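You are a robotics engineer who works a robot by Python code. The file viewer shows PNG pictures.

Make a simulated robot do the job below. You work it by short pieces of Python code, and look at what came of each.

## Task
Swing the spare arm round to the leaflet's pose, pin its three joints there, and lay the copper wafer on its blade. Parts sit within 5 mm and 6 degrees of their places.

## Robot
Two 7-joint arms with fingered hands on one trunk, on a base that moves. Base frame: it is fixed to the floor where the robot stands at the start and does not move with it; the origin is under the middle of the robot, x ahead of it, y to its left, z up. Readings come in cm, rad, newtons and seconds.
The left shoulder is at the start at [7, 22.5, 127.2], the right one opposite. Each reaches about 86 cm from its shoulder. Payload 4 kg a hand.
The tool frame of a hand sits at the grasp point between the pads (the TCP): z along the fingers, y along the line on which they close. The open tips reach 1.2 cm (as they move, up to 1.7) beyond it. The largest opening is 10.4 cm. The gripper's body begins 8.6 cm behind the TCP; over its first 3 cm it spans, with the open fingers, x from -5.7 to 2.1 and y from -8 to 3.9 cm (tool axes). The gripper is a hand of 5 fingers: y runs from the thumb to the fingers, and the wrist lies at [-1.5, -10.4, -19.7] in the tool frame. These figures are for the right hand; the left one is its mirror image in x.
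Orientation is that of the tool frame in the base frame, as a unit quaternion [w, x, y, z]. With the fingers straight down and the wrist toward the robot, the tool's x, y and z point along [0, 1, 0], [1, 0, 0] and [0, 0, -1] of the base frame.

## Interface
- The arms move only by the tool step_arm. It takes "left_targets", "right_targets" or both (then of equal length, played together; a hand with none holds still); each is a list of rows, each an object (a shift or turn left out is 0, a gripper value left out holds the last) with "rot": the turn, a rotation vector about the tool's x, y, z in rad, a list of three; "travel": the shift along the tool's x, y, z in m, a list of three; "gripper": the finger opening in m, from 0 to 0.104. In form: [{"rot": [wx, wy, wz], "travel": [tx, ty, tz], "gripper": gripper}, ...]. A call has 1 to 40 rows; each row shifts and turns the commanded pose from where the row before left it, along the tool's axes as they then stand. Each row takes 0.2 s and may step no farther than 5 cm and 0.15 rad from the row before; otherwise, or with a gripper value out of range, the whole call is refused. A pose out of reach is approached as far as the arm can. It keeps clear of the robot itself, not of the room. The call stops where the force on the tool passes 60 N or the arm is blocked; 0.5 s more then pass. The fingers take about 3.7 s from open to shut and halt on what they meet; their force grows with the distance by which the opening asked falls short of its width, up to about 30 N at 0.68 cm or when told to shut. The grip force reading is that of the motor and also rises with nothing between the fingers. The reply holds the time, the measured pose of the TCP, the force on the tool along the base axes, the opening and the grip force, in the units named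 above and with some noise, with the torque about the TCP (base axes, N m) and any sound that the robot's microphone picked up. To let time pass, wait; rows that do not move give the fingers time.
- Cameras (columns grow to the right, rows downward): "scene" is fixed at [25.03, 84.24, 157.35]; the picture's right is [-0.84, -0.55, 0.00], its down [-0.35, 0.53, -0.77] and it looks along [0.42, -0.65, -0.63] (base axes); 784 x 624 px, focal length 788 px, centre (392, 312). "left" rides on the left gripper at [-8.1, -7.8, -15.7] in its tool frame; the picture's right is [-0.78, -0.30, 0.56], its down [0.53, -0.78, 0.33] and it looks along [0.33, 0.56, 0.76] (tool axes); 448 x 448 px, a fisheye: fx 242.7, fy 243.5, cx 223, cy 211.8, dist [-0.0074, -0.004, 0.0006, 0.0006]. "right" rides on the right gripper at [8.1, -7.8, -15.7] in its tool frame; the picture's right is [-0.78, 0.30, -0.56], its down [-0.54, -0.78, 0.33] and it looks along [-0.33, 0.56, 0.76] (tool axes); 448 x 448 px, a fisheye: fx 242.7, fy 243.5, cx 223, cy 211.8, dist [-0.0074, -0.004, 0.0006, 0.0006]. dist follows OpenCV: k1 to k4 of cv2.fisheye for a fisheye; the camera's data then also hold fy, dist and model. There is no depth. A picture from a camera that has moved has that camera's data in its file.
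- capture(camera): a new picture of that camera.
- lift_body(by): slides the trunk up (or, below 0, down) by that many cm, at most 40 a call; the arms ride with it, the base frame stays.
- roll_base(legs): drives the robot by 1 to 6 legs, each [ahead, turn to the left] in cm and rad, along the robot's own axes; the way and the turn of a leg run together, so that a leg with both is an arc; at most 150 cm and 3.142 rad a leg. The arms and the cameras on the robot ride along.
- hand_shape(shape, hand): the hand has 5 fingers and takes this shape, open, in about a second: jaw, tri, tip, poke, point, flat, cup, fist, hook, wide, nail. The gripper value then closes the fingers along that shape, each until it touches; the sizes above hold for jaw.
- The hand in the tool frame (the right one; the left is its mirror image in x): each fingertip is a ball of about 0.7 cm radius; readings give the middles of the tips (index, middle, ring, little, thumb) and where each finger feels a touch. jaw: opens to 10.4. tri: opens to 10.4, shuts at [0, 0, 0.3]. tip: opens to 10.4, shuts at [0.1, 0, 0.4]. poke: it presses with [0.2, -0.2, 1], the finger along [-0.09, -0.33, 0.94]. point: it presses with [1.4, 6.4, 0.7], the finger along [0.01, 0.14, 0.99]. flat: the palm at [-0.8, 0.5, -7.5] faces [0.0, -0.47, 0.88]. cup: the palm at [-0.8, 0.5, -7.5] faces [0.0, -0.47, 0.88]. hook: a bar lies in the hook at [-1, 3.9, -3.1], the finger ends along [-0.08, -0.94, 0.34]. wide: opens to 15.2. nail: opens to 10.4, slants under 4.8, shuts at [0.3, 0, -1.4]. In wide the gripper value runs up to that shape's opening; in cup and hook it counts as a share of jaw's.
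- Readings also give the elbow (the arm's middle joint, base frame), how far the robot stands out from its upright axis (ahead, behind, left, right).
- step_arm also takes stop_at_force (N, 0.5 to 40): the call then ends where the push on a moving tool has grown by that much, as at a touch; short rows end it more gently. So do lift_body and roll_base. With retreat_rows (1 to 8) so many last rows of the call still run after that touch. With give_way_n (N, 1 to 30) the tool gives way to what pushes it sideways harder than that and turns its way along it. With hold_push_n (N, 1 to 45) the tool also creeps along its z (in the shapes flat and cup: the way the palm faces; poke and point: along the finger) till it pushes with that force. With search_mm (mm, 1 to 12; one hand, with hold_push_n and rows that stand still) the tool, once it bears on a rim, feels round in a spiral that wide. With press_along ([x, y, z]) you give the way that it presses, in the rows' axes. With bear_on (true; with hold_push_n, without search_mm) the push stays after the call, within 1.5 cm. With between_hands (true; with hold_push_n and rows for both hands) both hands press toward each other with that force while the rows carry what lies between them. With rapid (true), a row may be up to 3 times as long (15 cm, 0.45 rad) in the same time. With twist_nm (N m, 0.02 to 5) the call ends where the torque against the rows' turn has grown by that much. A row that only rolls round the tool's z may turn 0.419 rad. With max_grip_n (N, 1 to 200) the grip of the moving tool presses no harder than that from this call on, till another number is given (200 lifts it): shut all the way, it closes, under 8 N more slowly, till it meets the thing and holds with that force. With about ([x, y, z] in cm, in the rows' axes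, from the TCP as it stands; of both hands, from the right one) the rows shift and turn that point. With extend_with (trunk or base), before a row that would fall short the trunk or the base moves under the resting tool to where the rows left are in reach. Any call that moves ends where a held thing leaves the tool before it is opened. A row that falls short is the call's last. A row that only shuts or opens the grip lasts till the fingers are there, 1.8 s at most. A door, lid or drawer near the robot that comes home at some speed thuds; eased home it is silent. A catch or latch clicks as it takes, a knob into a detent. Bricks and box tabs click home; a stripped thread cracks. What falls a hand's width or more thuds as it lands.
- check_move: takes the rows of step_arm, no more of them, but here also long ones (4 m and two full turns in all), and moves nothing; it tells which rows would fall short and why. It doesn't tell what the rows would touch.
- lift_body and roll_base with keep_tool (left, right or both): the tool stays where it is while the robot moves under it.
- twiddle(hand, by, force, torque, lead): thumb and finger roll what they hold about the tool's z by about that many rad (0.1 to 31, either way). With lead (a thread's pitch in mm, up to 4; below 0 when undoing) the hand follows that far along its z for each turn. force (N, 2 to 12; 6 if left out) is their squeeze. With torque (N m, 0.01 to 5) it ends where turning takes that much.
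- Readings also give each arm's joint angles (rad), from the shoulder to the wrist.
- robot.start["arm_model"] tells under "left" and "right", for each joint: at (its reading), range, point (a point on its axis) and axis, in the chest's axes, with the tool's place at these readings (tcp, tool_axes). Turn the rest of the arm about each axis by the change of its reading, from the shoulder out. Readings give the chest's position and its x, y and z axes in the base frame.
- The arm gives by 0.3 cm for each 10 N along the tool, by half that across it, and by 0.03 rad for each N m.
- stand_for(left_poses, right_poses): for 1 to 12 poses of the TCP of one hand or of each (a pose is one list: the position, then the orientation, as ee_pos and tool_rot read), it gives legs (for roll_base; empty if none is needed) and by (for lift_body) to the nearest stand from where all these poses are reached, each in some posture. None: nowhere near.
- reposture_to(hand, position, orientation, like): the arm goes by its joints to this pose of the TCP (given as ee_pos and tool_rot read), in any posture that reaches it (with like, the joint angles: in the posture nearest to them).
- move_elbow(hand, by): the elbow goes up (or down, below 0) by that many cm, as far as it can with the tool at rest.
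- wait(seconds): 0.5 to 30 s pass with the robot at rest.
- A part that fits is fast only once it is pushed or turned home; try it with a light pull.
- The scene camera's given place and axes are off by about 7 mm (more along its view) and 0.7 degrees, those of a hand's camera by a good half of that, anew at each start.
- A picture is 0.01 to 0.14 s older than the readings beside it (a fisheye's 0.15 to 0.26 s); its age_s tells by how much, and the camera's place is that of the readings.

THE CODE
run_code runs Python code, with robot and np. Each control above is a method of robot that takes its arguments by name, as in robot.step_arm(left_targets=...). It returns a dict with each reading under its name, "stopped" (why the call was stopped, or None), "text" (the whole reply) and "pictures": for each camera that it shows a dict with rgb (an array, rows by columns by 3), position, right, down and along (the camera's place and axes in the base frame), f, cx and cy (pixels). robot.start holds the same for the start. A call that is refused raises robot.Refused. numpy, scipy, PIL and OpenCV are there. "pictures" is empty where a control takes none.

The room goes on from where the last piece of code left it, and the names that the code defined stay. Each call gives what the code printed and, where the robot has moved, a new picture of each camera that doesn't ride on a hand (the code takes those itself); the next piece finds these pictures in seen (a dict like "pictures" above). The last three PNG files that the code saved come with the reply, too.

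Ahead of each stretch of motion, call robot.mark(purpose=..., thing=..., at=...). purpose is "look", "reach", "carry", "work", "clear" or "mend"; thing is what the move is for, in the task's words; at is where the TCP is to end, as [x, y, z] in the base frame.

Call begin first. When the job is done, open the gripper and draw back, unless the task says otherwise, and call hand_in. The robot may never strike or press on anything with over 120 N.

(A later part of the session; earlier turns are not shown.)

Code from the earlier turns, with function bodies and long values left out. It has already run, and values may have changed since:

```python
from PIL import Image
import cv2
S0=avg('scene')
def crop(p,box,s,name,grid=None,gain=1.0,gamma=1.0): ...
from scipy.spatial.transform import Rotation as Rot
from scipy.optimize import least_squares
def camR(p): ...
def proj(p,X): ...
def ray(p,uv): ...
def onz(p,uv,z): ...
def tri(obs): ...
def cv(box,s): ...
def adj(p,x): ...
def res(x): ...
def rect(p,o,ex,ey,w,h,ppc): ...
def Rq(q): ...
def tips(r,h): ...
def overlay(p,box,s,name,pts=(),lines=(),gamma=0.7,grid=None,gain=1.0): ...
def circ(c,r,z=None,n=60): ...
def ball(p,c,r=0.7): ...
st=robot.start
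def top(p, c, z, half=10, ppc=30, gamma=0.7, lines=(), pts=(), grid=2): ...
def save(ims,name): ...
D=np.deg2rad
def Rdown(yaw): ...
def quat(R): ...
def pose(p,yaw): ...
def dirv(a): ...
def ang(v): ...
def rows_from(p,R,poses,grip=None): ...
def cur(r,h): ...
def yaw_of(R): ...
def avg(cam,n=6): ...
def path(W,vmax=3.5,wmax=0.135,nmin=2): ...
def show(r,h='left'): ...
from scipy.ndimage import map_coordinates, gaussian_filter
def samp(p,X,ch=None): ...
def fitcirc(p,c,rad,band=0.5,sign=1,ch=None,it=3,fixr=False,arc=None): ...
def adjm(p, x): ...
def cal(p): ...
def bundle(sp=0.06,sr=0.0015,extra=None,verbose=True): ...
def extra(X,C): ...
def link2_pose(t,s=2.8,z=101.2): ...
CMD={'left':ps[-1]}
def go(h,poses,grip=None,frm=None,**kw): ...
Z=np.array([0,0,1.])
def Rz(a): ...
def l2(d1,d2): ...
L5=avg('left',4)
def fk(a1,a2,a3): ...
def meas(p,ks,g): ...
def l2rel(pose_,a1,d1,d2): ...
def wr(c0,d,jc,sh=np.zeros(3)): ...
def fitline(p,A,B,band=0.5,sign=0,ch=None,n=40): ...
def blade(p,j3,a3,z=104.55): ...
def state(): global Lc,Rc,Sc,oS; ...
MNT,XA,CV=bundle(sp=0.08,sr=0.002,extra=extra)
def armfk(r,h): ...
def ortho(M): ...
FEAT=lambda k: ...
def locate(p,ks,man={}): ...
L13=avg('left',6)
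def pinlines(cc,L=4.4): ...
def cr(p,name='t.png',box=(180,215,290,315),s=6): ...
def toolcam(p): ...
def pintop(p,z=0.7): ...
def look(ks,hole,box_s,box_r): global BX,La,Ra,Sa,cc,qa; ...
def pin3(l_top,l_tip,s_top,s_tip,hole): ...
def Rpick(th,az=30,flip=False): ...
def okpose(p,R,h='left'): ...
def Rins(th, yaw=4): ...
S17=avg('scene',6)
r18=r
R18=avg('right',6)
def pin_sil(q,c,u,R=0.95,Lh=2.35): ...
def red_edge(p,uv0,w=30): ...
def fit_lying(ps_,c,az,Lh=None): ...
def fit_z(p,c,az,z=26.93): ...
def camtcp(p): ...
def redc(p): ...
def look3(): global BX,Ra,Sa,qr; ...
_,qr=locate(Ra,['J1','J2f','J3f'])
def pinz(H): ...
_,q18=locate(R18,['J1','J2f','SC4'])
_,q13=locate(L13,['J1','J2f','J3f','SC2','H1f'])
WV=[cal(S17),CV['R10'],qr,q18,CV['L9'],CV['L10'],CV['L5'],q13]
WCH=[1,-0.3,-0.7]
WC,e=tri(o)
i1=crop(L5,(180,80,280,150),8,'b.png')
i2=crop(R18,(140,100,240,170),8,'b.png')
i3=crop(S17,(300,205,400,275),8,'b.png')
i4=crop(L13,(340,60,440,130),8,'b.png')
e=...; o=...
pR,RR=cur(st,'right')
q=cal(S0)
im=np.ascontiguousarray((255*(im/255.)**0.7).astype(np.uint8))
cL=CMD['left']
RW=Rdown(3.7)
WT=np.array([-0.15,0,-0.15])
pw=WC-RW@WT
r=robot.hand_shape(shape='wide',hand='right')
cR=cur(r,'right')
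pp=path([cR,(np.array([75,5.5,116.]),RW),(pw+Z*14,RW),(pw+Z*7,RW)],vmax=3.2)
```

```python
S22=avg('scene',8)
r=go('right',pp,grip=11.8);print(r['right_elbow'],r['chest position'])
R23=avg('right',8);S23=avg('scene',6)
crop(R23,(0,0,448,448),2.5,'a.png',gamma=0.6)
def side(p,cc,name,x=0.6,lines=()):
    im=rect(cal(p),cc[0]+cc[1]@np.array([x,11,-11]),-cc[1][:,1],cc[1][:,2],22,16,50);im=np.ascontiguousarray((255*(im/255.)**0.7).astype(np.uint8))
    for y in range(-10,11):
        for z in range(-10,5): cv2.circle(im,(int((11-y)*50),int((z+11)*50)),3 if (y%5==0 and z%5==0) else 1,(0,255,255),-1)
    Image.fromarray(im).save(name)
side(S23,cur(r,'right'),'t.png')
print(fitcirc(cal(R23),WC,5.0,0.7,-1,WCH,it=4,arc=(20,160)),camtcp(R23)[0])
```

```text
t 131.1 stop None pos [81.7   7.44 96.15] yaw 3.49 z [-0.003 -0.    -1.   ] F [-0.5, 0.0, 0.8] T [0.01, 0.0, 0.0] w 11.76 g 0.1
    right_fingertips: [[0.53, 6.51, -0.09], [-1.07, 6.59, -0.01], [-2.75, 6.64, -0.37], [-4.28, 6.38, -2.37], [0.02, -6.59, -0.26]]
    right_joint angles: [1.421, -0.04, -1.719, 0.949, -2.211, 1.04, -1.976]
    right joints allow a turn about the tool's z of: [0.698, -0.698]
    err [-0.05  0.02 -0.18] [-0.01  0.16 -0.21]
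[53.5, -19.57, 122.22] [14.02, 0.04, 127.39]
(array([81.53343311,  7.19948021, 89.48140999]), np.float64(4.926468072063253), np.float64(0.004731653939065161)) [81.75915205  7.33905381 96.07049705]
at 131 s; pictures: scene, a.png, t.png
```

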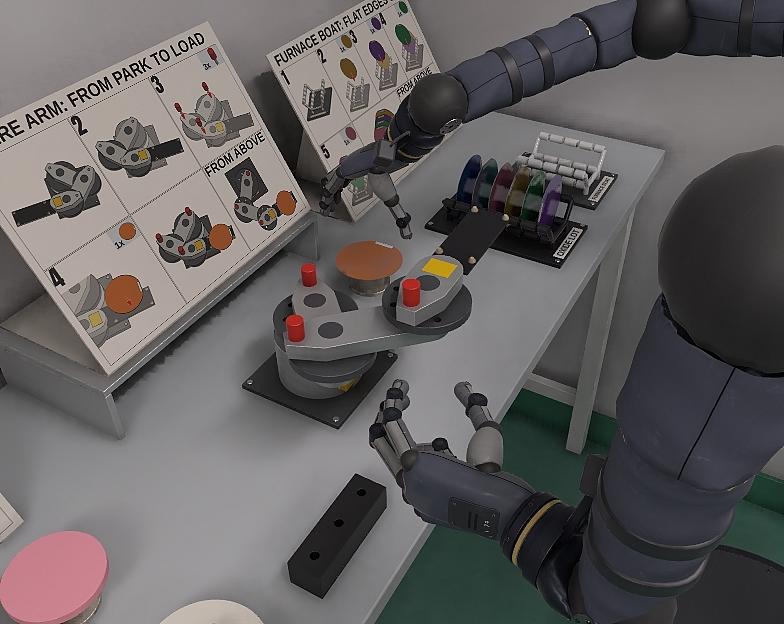

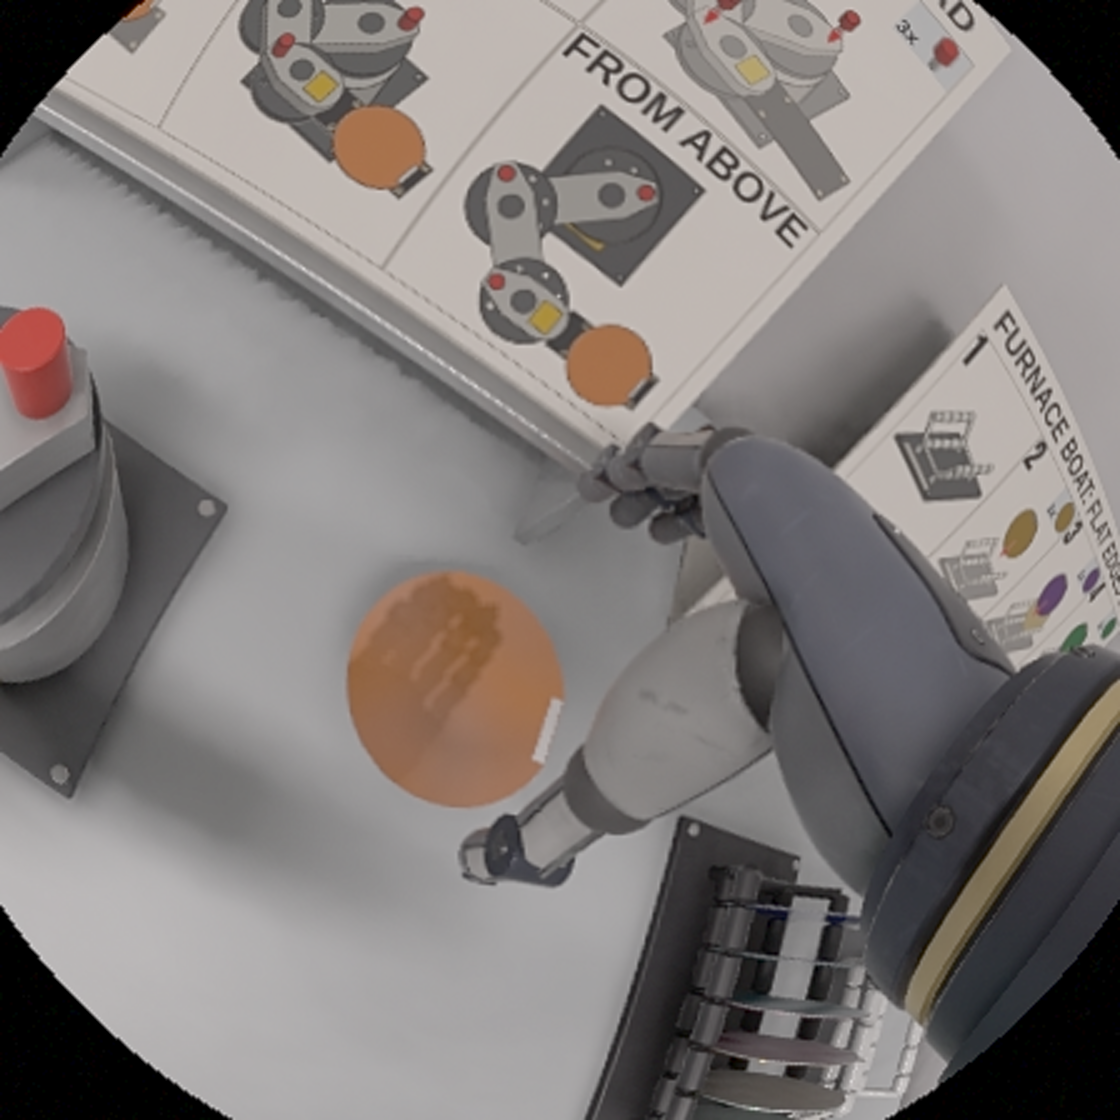

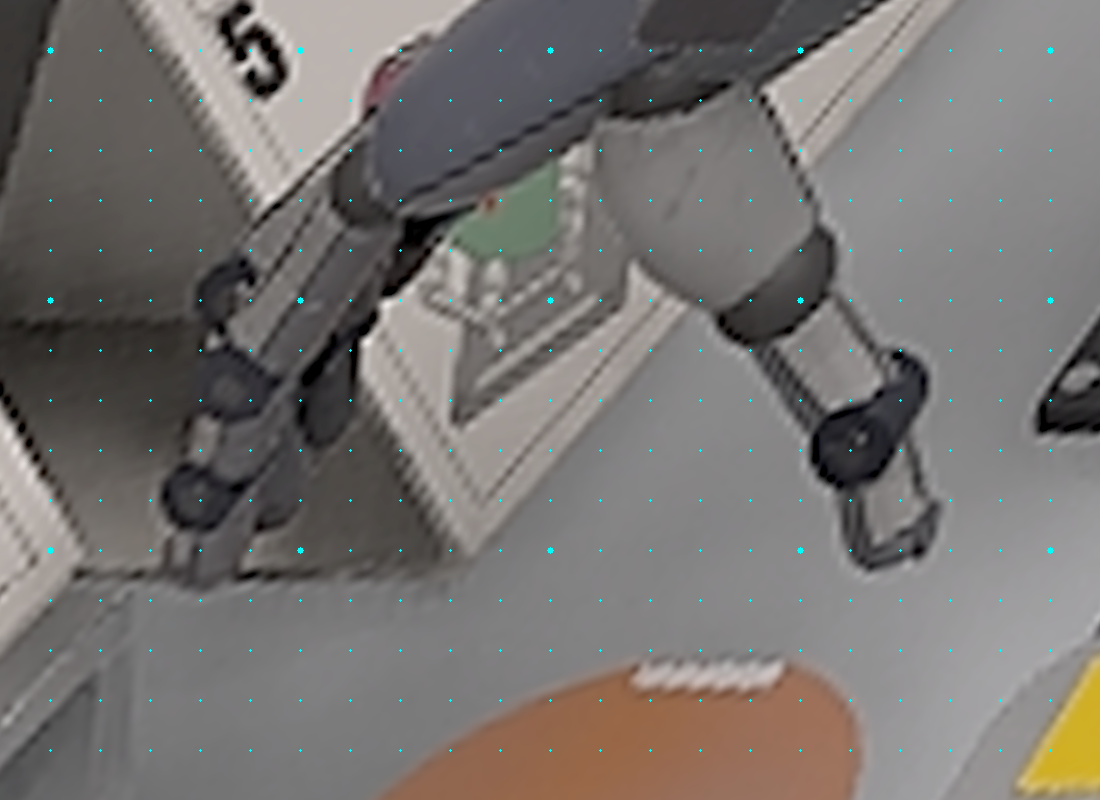

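```python
def fitw(q,c,arc=(-55,240),band=0.6):
    c=np.array(c,float)
    for i in range(3):
        c_,rr,e=fitcirc(q,c,5.0,band,-1,WCH,it=3,arc=arc);c=q['position']+(c_-q['position'])*5.0/rr
    return c,e
print(fitw(cal(R23),WC))
ccR,q23=locate(R23,['SC2','SC4']);print(fitw(q23,WC))
c0=(np.array([81.75,7.4,96.17]),cur(r,'right')[1]);CMD['right']=c0
pw=WC-RW@WT
r=go('right',[(c0[0]+(pw-c0[0])*t,RW) for t in (0.12,0.35,0.6,0.78,0.9,0.97,1)],stop_at_force=3);print(r['right_elbow'],r['chest position'])
R24=avg('right',8);S24=avg('scene',8)
print(fitw(toolcam(R24),[0,0,0],arc=(-10,200)))
crop(R24,(100,130,340,390),4.5,'a.png',gamma=0.6)
T=tips(r,'right');q=cal(S24)
overlay(q,(300,190,450,310),8,'t.png',T,[circ(WC,5)]+[ball(q,t,0.6) for t in T],gamma=0.6);
```

```text
(array([81.65455306,  7.07948243, 89.10619824]), np.float64(0.00693146702192049))
   locate [-0.019  0.246  0.274  0.001  0.    -0.001] res [-0.5 -0.   0.3  0. ] tcp [81.73  7.59 96.34] yaw 3.42 [-0.001  0.002 -1.   ]
(array([81.62597673,  7.33123412, 89.3722632 ]), np.float64(0.007459620727145122))
t 134.4 stop None pos [81.89  7.29 89.64] yaw 3.97 z [ 0.001 -0.001 -1.   ] F [0.4, 1.3, -0.7] T [-0.01, -0.01, 0.02] w 11.76 g 0.1
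    right_fingertips: [[0.53, 6.51, -0.09], [-1.07, 6.59, -0.01], [-2.75, 6.64, -0.37], [-4.28, 6.38, -2.37], [0.02, -6.59, -0.26]]
    right_joint angles: [1.288, -0.091, -1.716, 0.806, -2.302, 0.934, -1.998]
    right joints allow a turn about the tool's z of: [0.524, -0.524]
    err [ 0.14 -0.13  0.31] [-0.08 -0.08  0.27]
[52.24, -17.89, 118.12] [14.01, 0.04, 127.35]
(array([-0.21141622,  0.24334194,  0.20220816]), np.float64(0.002854879739325078))
at 134 s; pictures: scene, a.png, t.png
```

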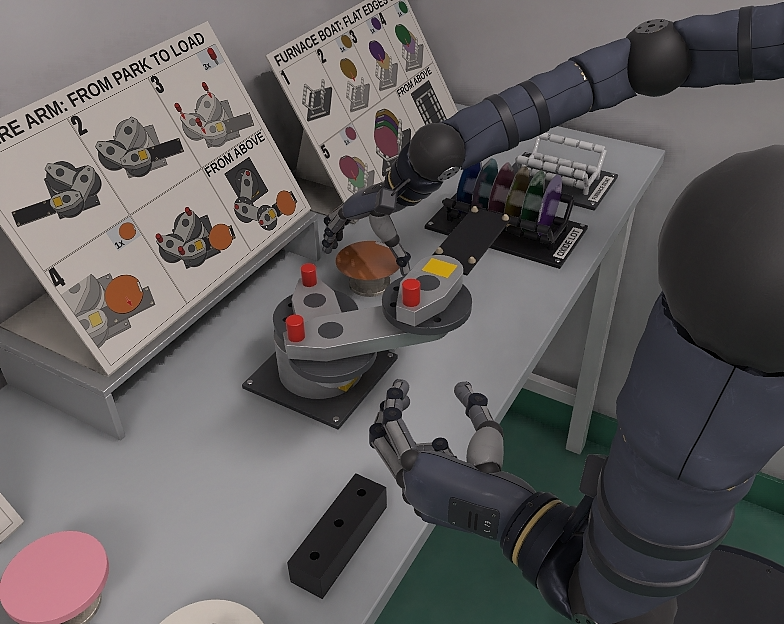

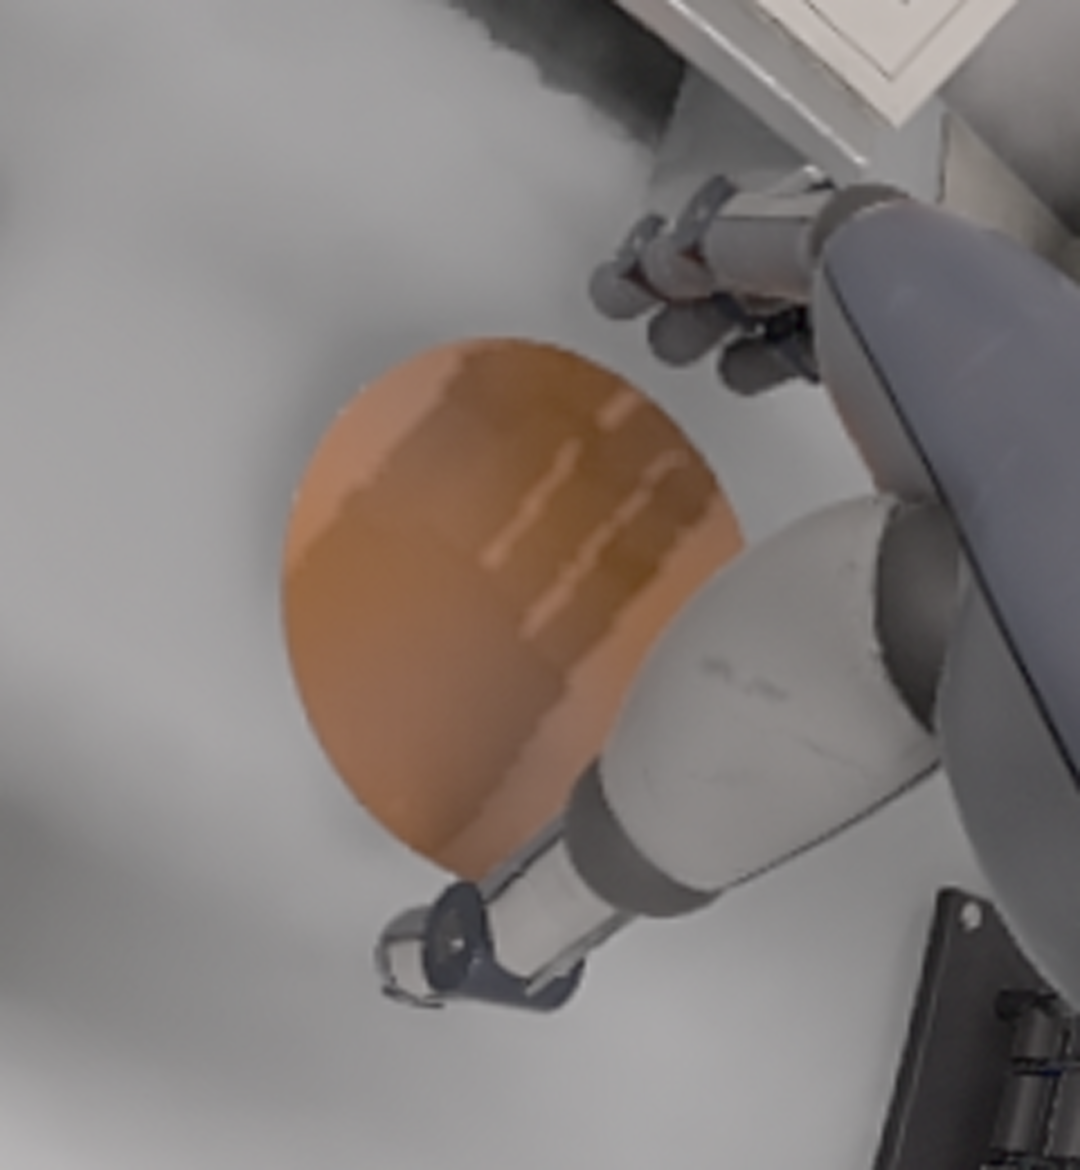

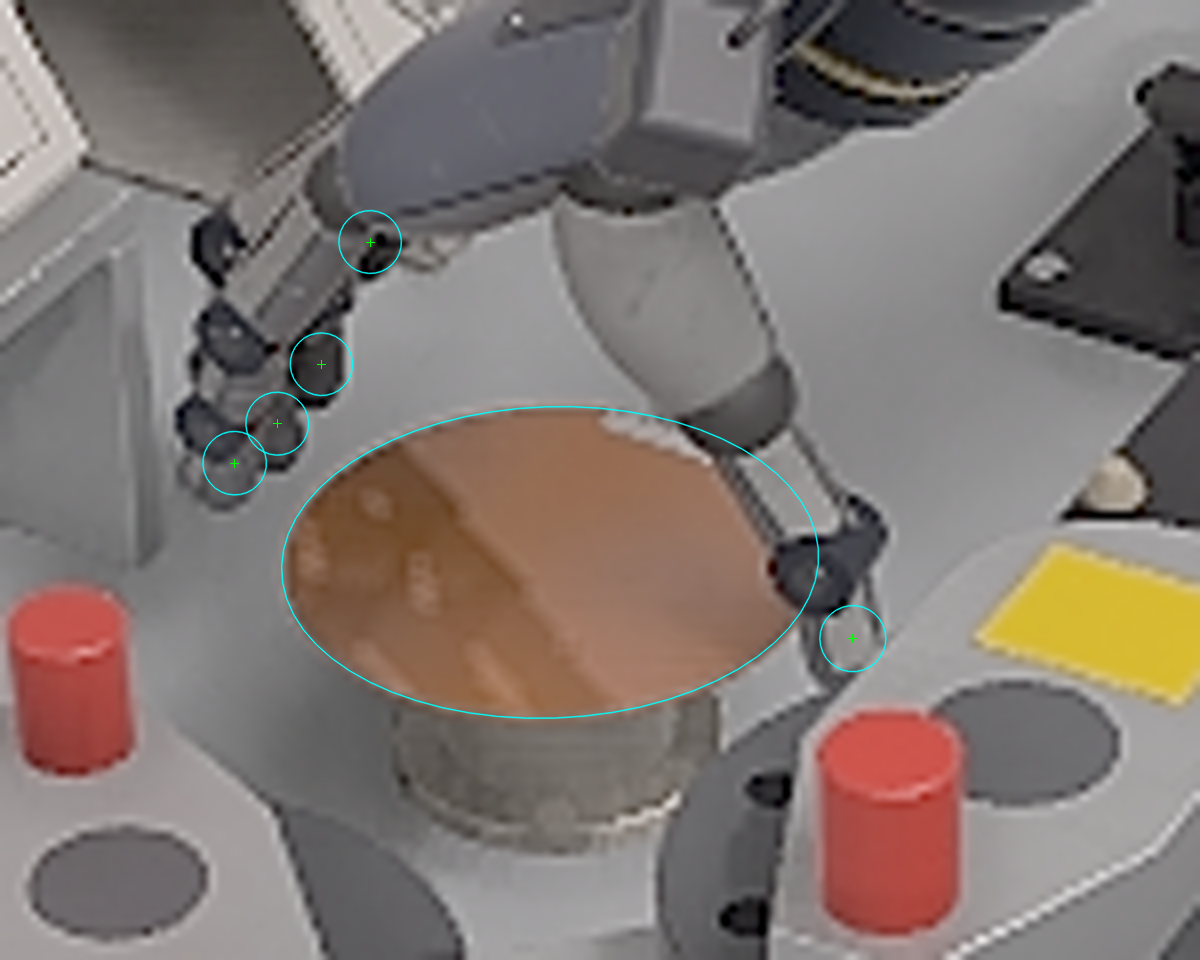

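```python
c0=CMD['right'];d=RW@np.array([0,-0.17,0.15])
r=go('right',[(c0[0]+d*t,RW) for t in (0.6,1)],grip=11.1,max_grip_n=5)
r=go('right',[CMD['right']],grip=9.0,max_grip_n=5)
R25=avg('right',8);S25=avg('scene',8)
print(fitw(toolcam(R25),[0,0,0],arc=(-110,70)),fitw(toolcam(R24),[0,0,0],arc=(-110,70)))
crop(R25,(100,130,340,390),4.5,'a.png',gamma=0.6)
T=tips(r,'right');q=cal(S25)
overlay(q,(300,190,450,310),8,'t.png',T,[circ(WC,5)],gamma=0.6);
```

```text
t 135.3 stop None pos [81.6   7.31 89.39] yaw 3.97 z [ 0.001 -0.001 -1.   ] F [0.5, -1.0, 0.2] T [-0.01, 0.0, 0.01] w 11.36 g 0.4
    right_fingertips: [[0.58, 6.31, 0.03], [-1.08, 6.23, 0.19], [-2.73, 6.38, -0.27], [-4.34, 6.17, -2.17], [0.05, -6.0, 0.06]]
    right_joint angles: [1.286, -0.086, -1.719, 0.819, -2.309, 0.935, -1.99]
    right joints allow a turn about the tool's z of: [0.524, -0.524]
    err [ 0.02 -0.1   0.21] [-0.08 -0.08  0.27]
t 136.8 stop None pos [81.62  7.31 89.44] yaw 3.97 z [ 0.    -0.003 -1.   ] F [-0.1, 0.0, 1.5] T [0.04, 0.03, 0.01] w 9.21 g 5.4
    left_mean force: [-0.32, 0.06, -0.18]
    right_mean force: [-0.17, 0.06, 0.31]
    right_fingertips: [[0.55, 5.47, 0.34], [-1.07, 5.42, 0.37], [-2.84, 5.02, 0.03], [-4.28, 4.97, -1.54], [-0.09, -5.63, 0.2]]
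    right_touch: [[0.57, 4.87, -0.23], -, [-2.48, 4.49, -0.19], -, [0.05, -4.92, -0.19]]
    right_joint angles: [1.288, -0.086, -1.719, 0.819, -2.307, 0.935, -1.99]
    right joints allow a turn about the tool's z of: [0.524, -0.524]
    err [ 0.04 -0.1   0.26] [-0.16 -0.01  0.27]
(array([-0.21332897, -0.0407613 ,  0.45658449]), np.float64(0.00784870861914122)) (array([-0.21055326,  0.24113971,  0.20089782]), np.float64(0.0040969202247085335))
at 137 s; pictures: scene, a.png, t.png
```

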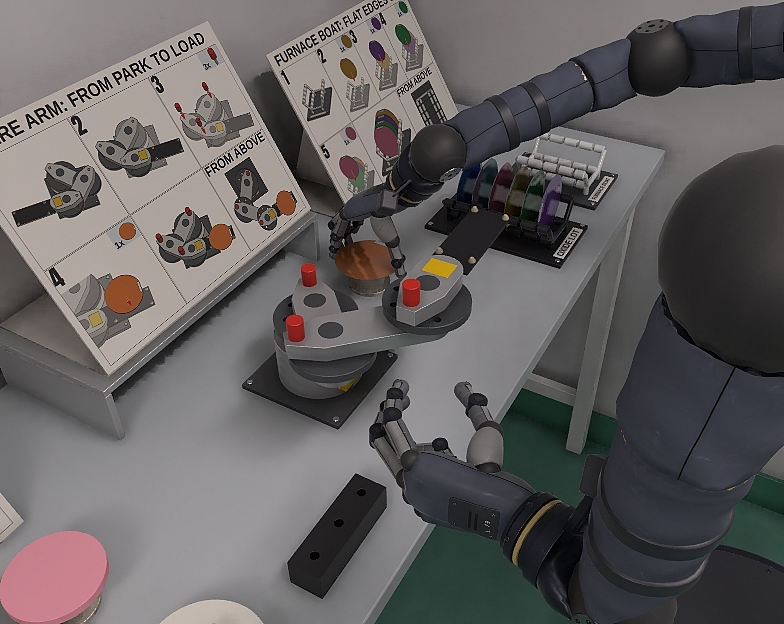

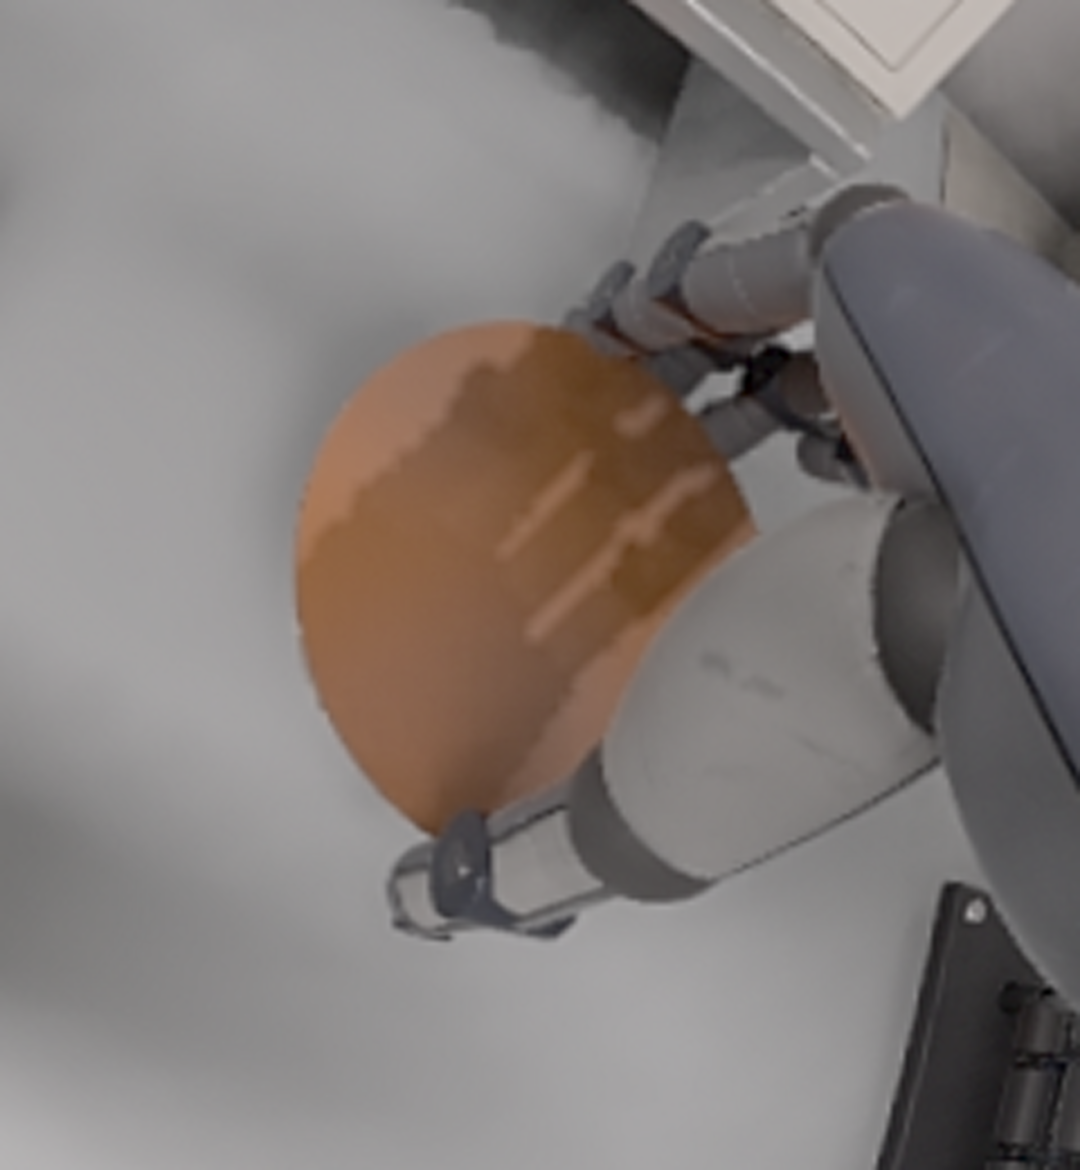

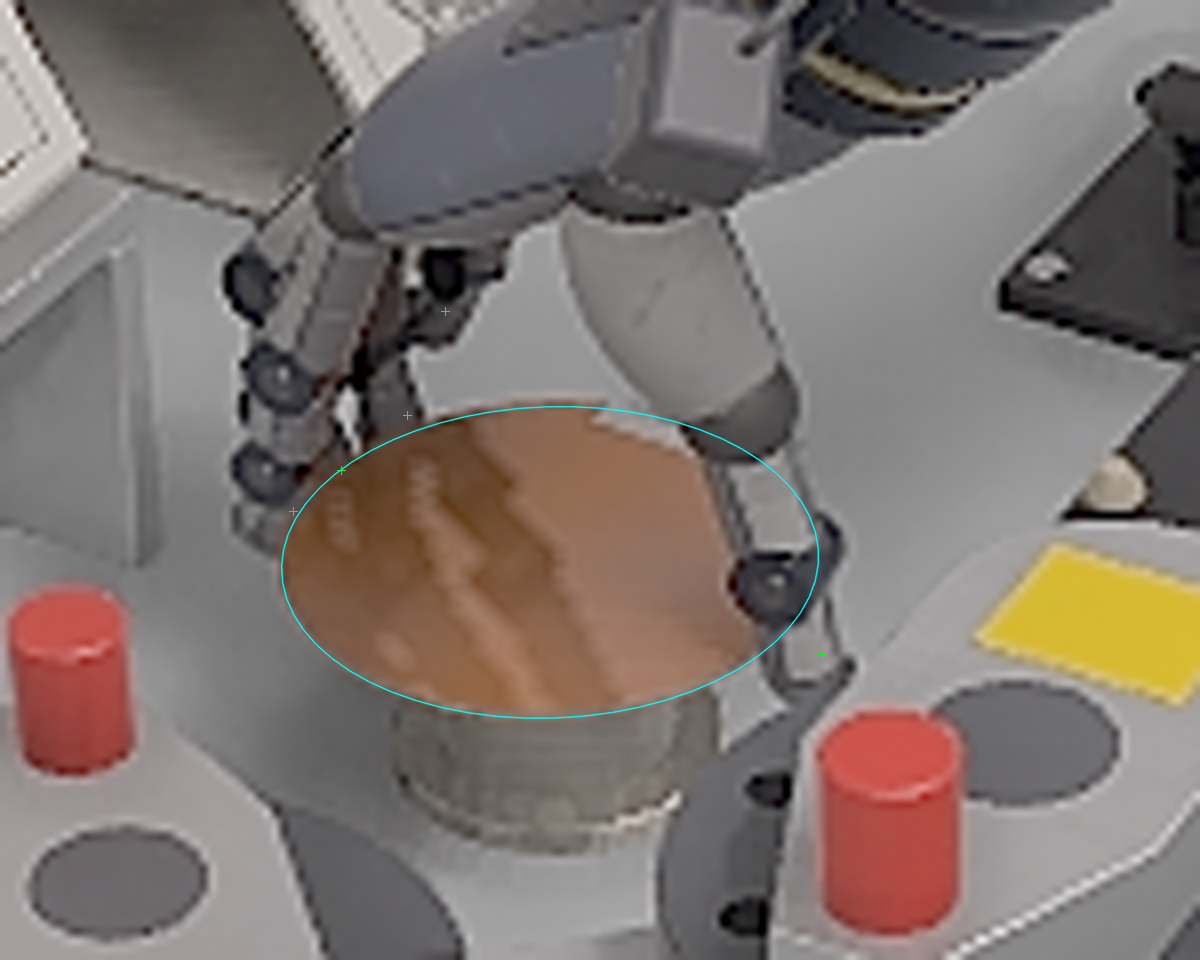

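```python
NEST=np.array([61.5,13.42,104.5])
robot.mark(purpose='carry',thing='copper wafer',at=[61.5,13.6,104.4])
c0=CMD['right']
r=go('right',[(c0[0]+Z*dz,RW) for dz in (0.15,0.4,0.6)])
Ra=avg('right',6)
r=robot.wait(seconds=1.5);show(r,'right')
Rb=avg('right',6);Sa=avg('scene',6)
for p in (R25,Ra,Rb): print(fitw(toolcam(p),[0,0,0.3],arc=(-70,70)))
save([crop(p,(140,170,300,350),4,'a.png',gamma=0.6) for p in (R25,Ra,Rb)],'a.png')
overlay(cal(Sa),(300,190,450,310),8,'t.png',[],[circ(WC+[0.1,0,0.6],5)],gamma=0.6);
```

```text
t 137.7 stop None pos [81.6   7.29 89.98] yaw 3.97 z [ 0.001 -0.001 -1.   ] F [0.1, -0.1, -0.2] T [0.0, 0.0, 0.0] w 9.33 g 5.2
    right_fingertips: [[0.55, 5.47, 0.34], [-1.07, 5.42, 0.37], [-2.84, 5.02, 0.03], [-4.28, 4.97, -1.54], [0.0, -5.61, 0.34]]
    right_touch: [[0.5, 4.85, -0.1], [-1.03, 4.97, -0.09], [-2.54, 4.53, -0.3], -, [0.11, -4.91, -0.03]]
    right_joint angles: [1.299, -0.082, -1.716, 0.833, -2.302, 0.948, -1.99]
    right joints allow a turn about the tool's z of: [0.524, -0.524]
    err [ 0.02 -0.12  0.2 ] [-0.08 -0.08  0.27]
t 139.2 stop None pos [81.61  7.28 89.97] yaw 3.97 z [ 0.001 -0.001 -1.   ] F [0.7, -0.8, -0.6] T [0.05, -0.01, -0.01] w 9.4 g 5.0
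    left_mean force: [0.12, -0.08, 0.09]
    right_mean force: [-0.11, 0.22, -0.32]
    right_fingertips: [[0.55, 5.47, 0.34], [-1.07, 5.42, 0.37], [-2.84, 5.02, 0.03], [-4.28, 4.97, -1.54], [0.0, -5.61, 0.34]]
    right_touch: [[0.62, 4.93, -0.08], -, [-2.49, 4.54, -0.31], -, [-0.01, -5.03, 0.1]]
    right_joint angles: [1.299, -0.082, -1.716, 0.831, -2.302, 0.948, -1.99]
(array([-0.21403943, -0.04283504,  0.45100128]), np.float64(0.00640114678884407))
(array([-0.23547311, -0.0575968 , -0.03842673]), np.float64(0.017839276328909914))
(array([-0.2477662 ,  0.02246169,  0.01206906]), np.float64(0.02103896670948835))
at 139 s; pictures: scene, a.png, t.png
```

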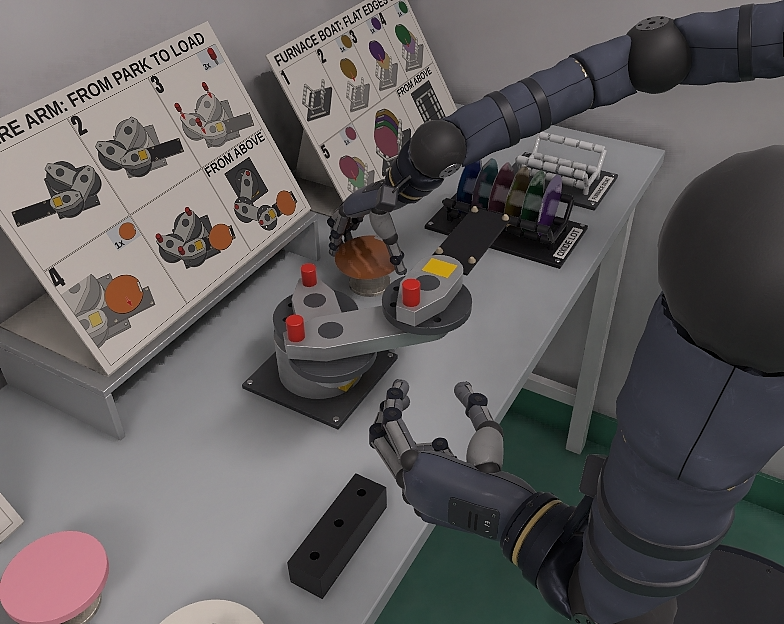

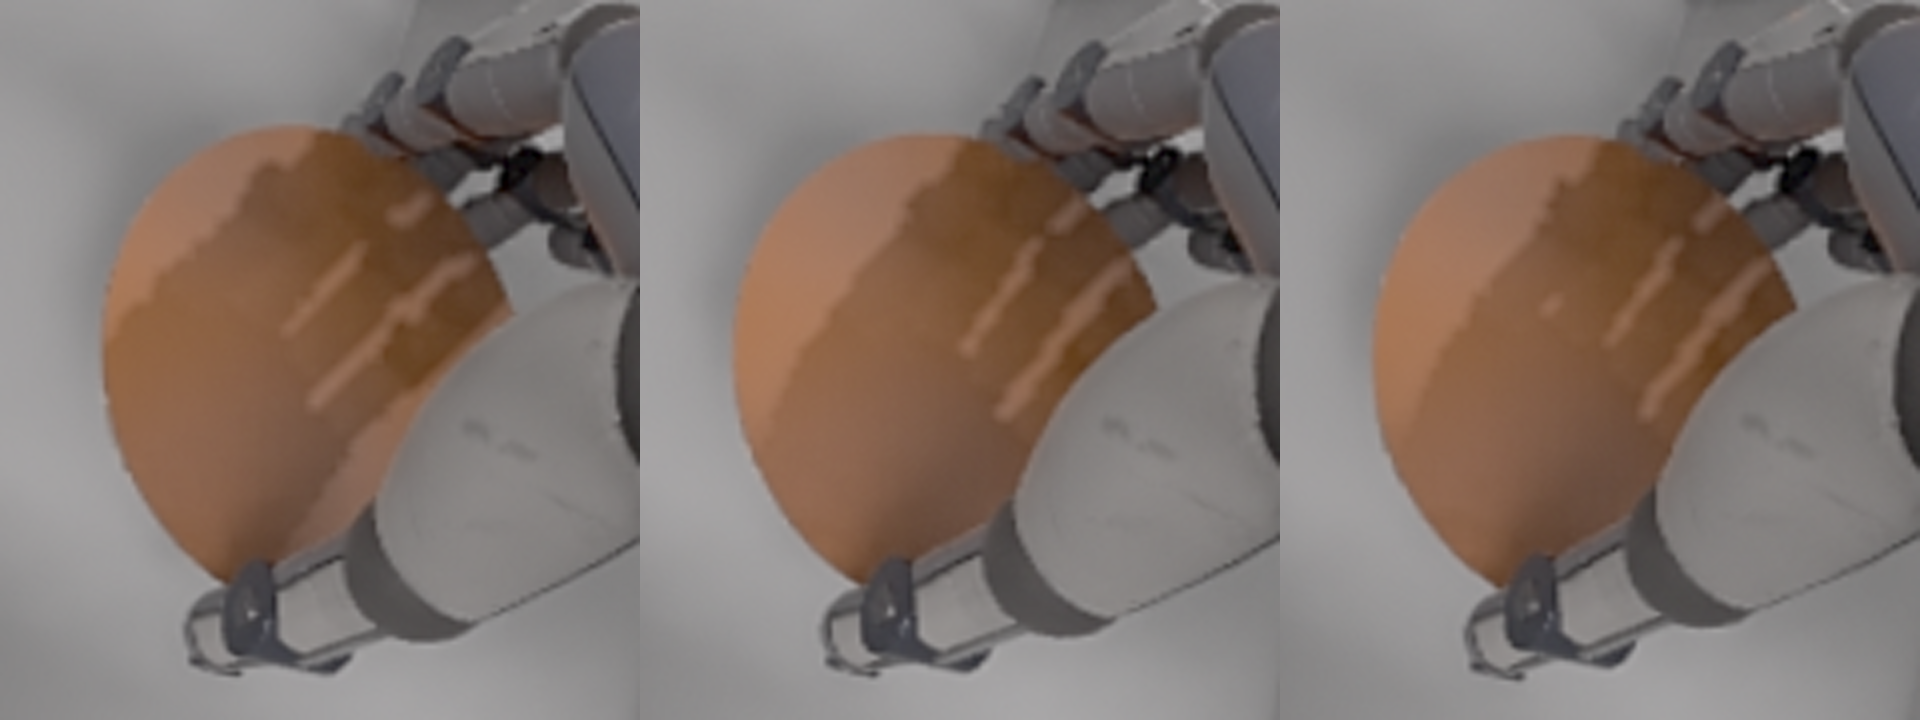

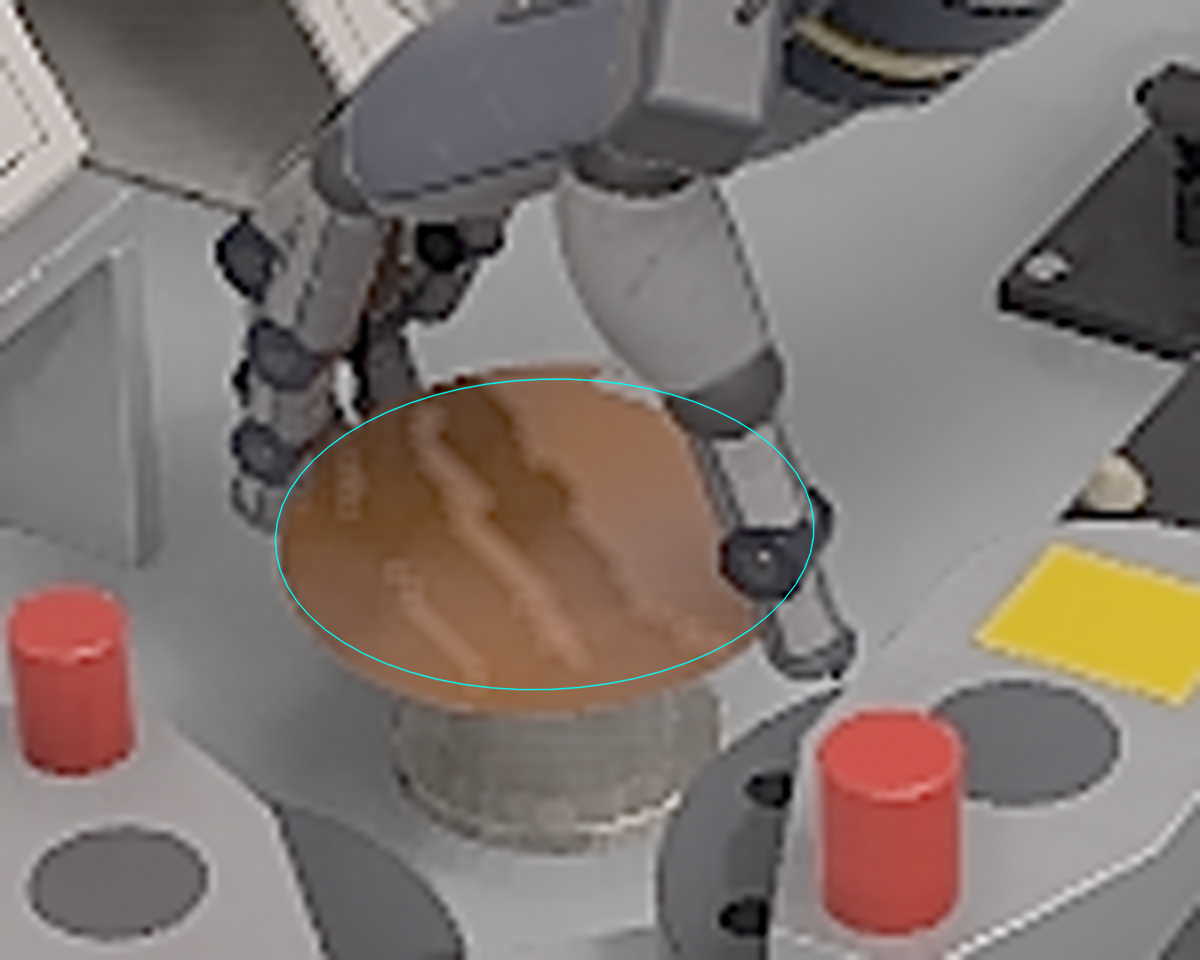

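```python
def wcirc(x,t):
    Rw_=Rot.from_rotvec([x[3],x[4],0]).as_matrix();e=np.c_[np.cos(t),np.sin(t),0*t]@Rw_.T;return x[:3]+5*e,e
def fit3(views,x0):
    x=np.array(x0,float)
    for band in (0.8,0.5,0.35):
        rays=[]
        for q,arc in views:
            t=D(np.linspace(arc[0],arc[1],90));Pn,e=wcirc(x,t);rr=np.linspace(-band,band,51)
            v=samp(q,Pn[:,None,:]+e[:,None,:]*rr[None,:,None],WCH);g_=-np.gradient(gaussian_filter(v,(0,1.5)),axis=1);gm=g_.max(1)
            w=np.clip(g_-0.5*gm[:,None],0,None)+1e-9;re=(w*rr).sum(1)/w.sum(1);ok=gm>0.5*np.median(gm)
            E=(Pn+e*re[:,None])[ok];rays.append((np.array(q['position']),E-q['position']))
        def res(x):
            n=Rot.from_rotvec([x[3],x[4],0]).as_matrix()[:,2]
            return np.concatenate([np.linalg.norm(o+d_*(((x[:3]-o)@n)/(d_@n))[:,None]-x[:3],axis=1)-5 for o,d_ in rays])
        s=least_squares(res,x,loss='cauchy',f_scale=0.02);x=s.x
    print('  wafer',x[:3].round(2),'tilt',np.degrees(x[3:]).round(1),'res',np.median(np.abs(s.fun)).round(3));return x
for p in (R25,Ra,Rb): xt=fit3([(toolcam(p),(-135,75))],[-.2,0,.3,0,0.05])
c0=CMD['right']
r=go('right',[(c0[0]+Z*dz,RW) for dz in (0.15,0.35,0.5)])
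Rc=avg('right',6);Sa=avg('scene',6)
xt=fit3([(toolcam(Rc),(-135,75))],xt)
xs=fit3([(cal(Sa),(-60,165))],np.r_[WC+Z*0.8,-0.09,0])
save([crop(p,(140,170,300,350),4,'a.png',gamma=0.6) for p in (Rb,Rc)],'a.png')
overlay(cal(Sa),(300,190,450,310),8,'t.png',[],[wcirc(xs,np.linspace(0,6.3,60))[0]],gamma=0.6);
```

```text
wafer [-0.23 -0.06  0.46] tilt [-0.3  1. ] res 0.005
  wafer [-0.25 -0.05  0.28] tilt [-0.8  5.4] res 0.003
  wafer [-0.3  -0.06  0.1 ] tilt [-1.9  4.6] res 0.006
t 140.2 stop None pos [81.68  7.42 90.68] yaw 3.97 z [ 0.001 -0.001 -1.   ] F [-0.5, 0.3, 0.5] T [0.01, -0.01, -0.04] w 9.42 g 4.8
    right_fingertips: [[0.55, 5.47, 0.34], [-1.07, 5.42, 0.37], [-2.84, 5.02, 0.03], [-4.28, 4.97, -1.54], [0.0, -5.61, 0.34]]
    right_touch: [[0.52, 4.95, -0.18], -, [-2.51, 4.51, -0.32], -, [0.0, -4.94, 0.15]]
    right_joint angles: [1.307, -0.075, -1.712, 0.848, -2.299, 0.958, -1.988]
    right joints allow a turn about the tool's z of: [0.524, -0.524]
    err [0.1  0.01 0.4 ] [-0.08 -0.08  0.27]
  wafer [-0.29 -0.06  0.22] tilt [-2.6  1.6] res 0.005
  wafer [81.77  7.25 90.54] tilt [-4.1 -2. ] res 0.008
at 140 s; pictures: scene, a.png, t.png
```

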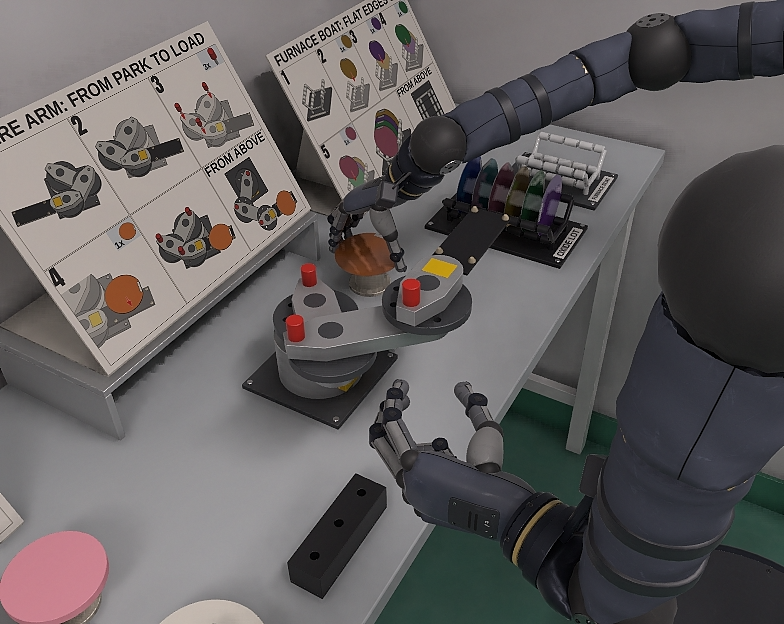

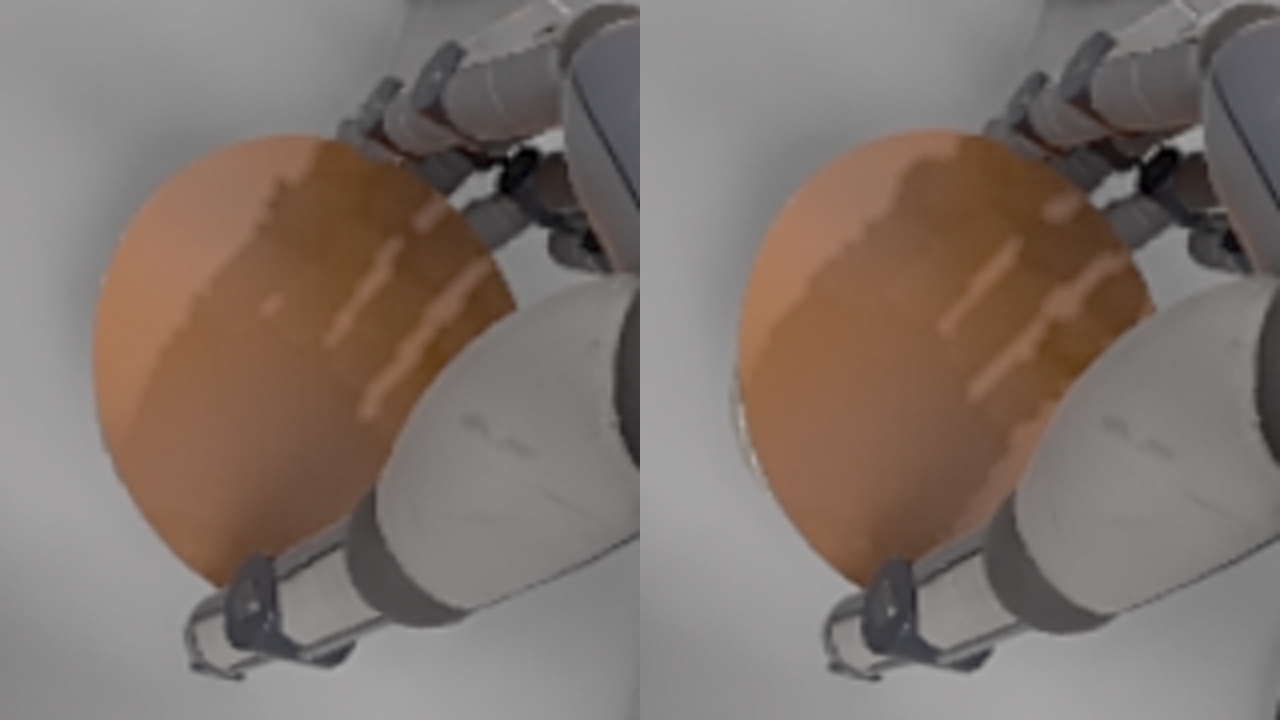

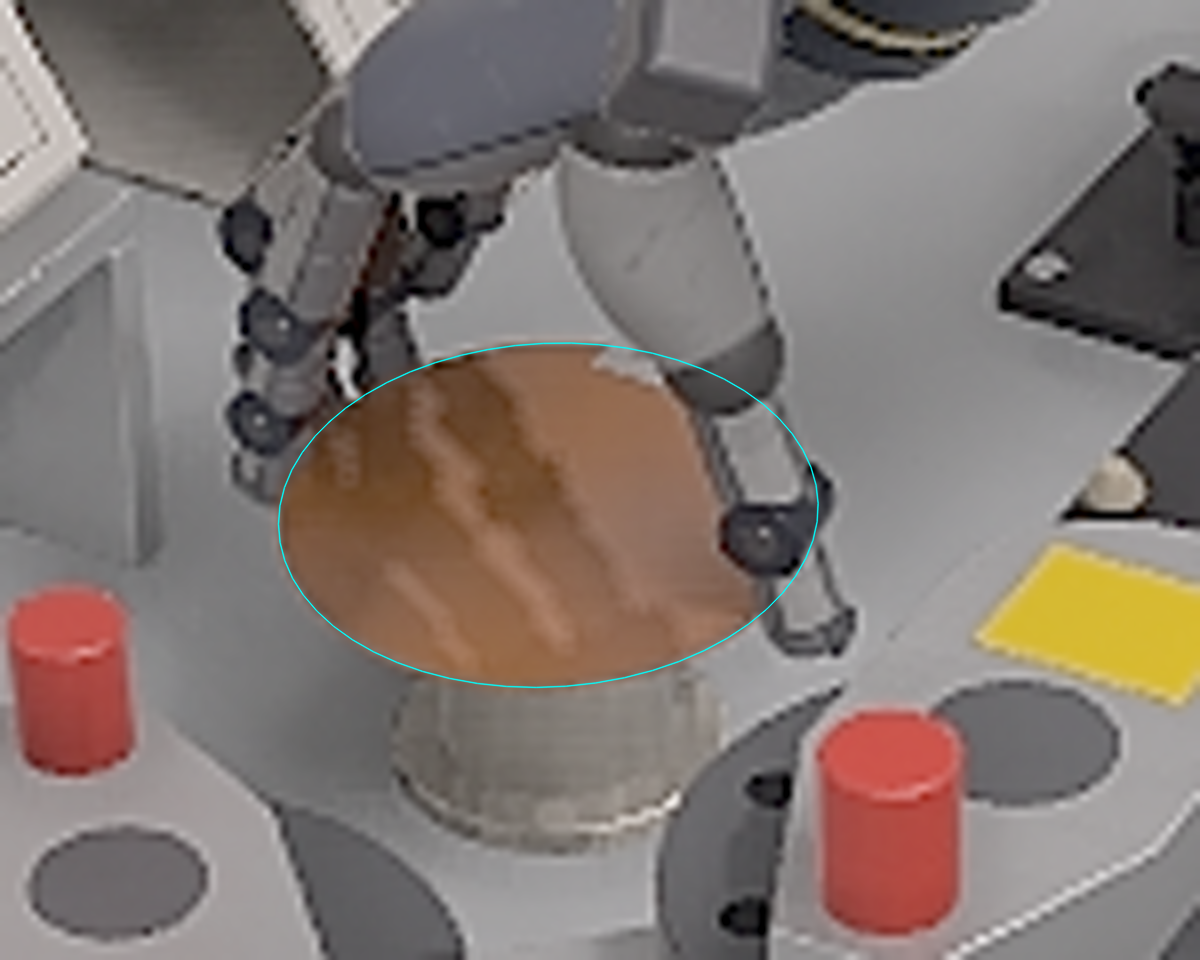

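```python
for i in range(2):
    r=robot.wait(seconds=1.0);show(r,'right')
    Rc=avg('right',4);xt=fit3([(toolcam(Rc),(-135,75))],xt);print('   thumb h %.2f finger h %.2f'%(xt[2]+5*xt[3],xt[2]-5*xt[3]))
```

```text
t 141.2 stop None pos [81.67  7.41 90.67] yaw 3.97 z [ 0.001 -0.001 -1.   ] F [1.0, -0.2, -0.8] T [-0.02, 0.0, -0.02] w 9.23 g 4.3
    left_mean force: [-0.15, 0.06, -0.19]
    right_mean force: [-0.15, 0.03, -0.21]
    right_fingertips: [[0.68, 5.41, 0.27], [-1.07, 5.42, 0.37], [-2.82, 4.87, 0.03], [-4.28, 4.97, -1.54], [0.0, -5.61, 0.34]]
    right_touch: [[0.61, 4.88, -0.17], -, [-2.45, 4.46, -0.53], -, [-0.03, -5.03, 0.08]]
    right_joint angles: [1.307, -0.075, -1.712, 0.848, -2.299, 0.958, -1.988]
  wafer [-0.33 -0.07  0.18] tilt [-3.1  6.1] res 0.006
   thumb h -0.09 finger h 0.46
t 142.2 stop None pos [81.66  7.42 90.67] yaw 3.97 z [ 0.001 -0.001 -1.   ] F [-0.2, -0.3, 0.1] T [-0.05, 0.01, 0.02] w 9.23 g 5.6
    left_mean force: [0.07, -0.11, 0.06]
    right_mean force: [-0.43, -0.27, -0.58]
    right_fingertips: [[0.68, 5.41, 0.27], [-1.07, 5.42, 0.37], [-2.82, 4.87, 0.03], [-4.28, 4.97, -1.54], [0.0, -5.61, 0.34]]
    right_touch: [[0.52, 4.92, -0.14], -, [-2.51, 4.54, -0.55], -, [0.03, -5.01, 0.06]]
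    right_joint angles: [1.307, -0.075, -1.712, 0.848, -2.299, 0.958, -1.988]
  wafer [-0.32 -0.06  0.22] tilt [-2.9  6.2] res 0.004
   thumb h -0.03 finger h 0.48
at 142 s; pictures: scene
```

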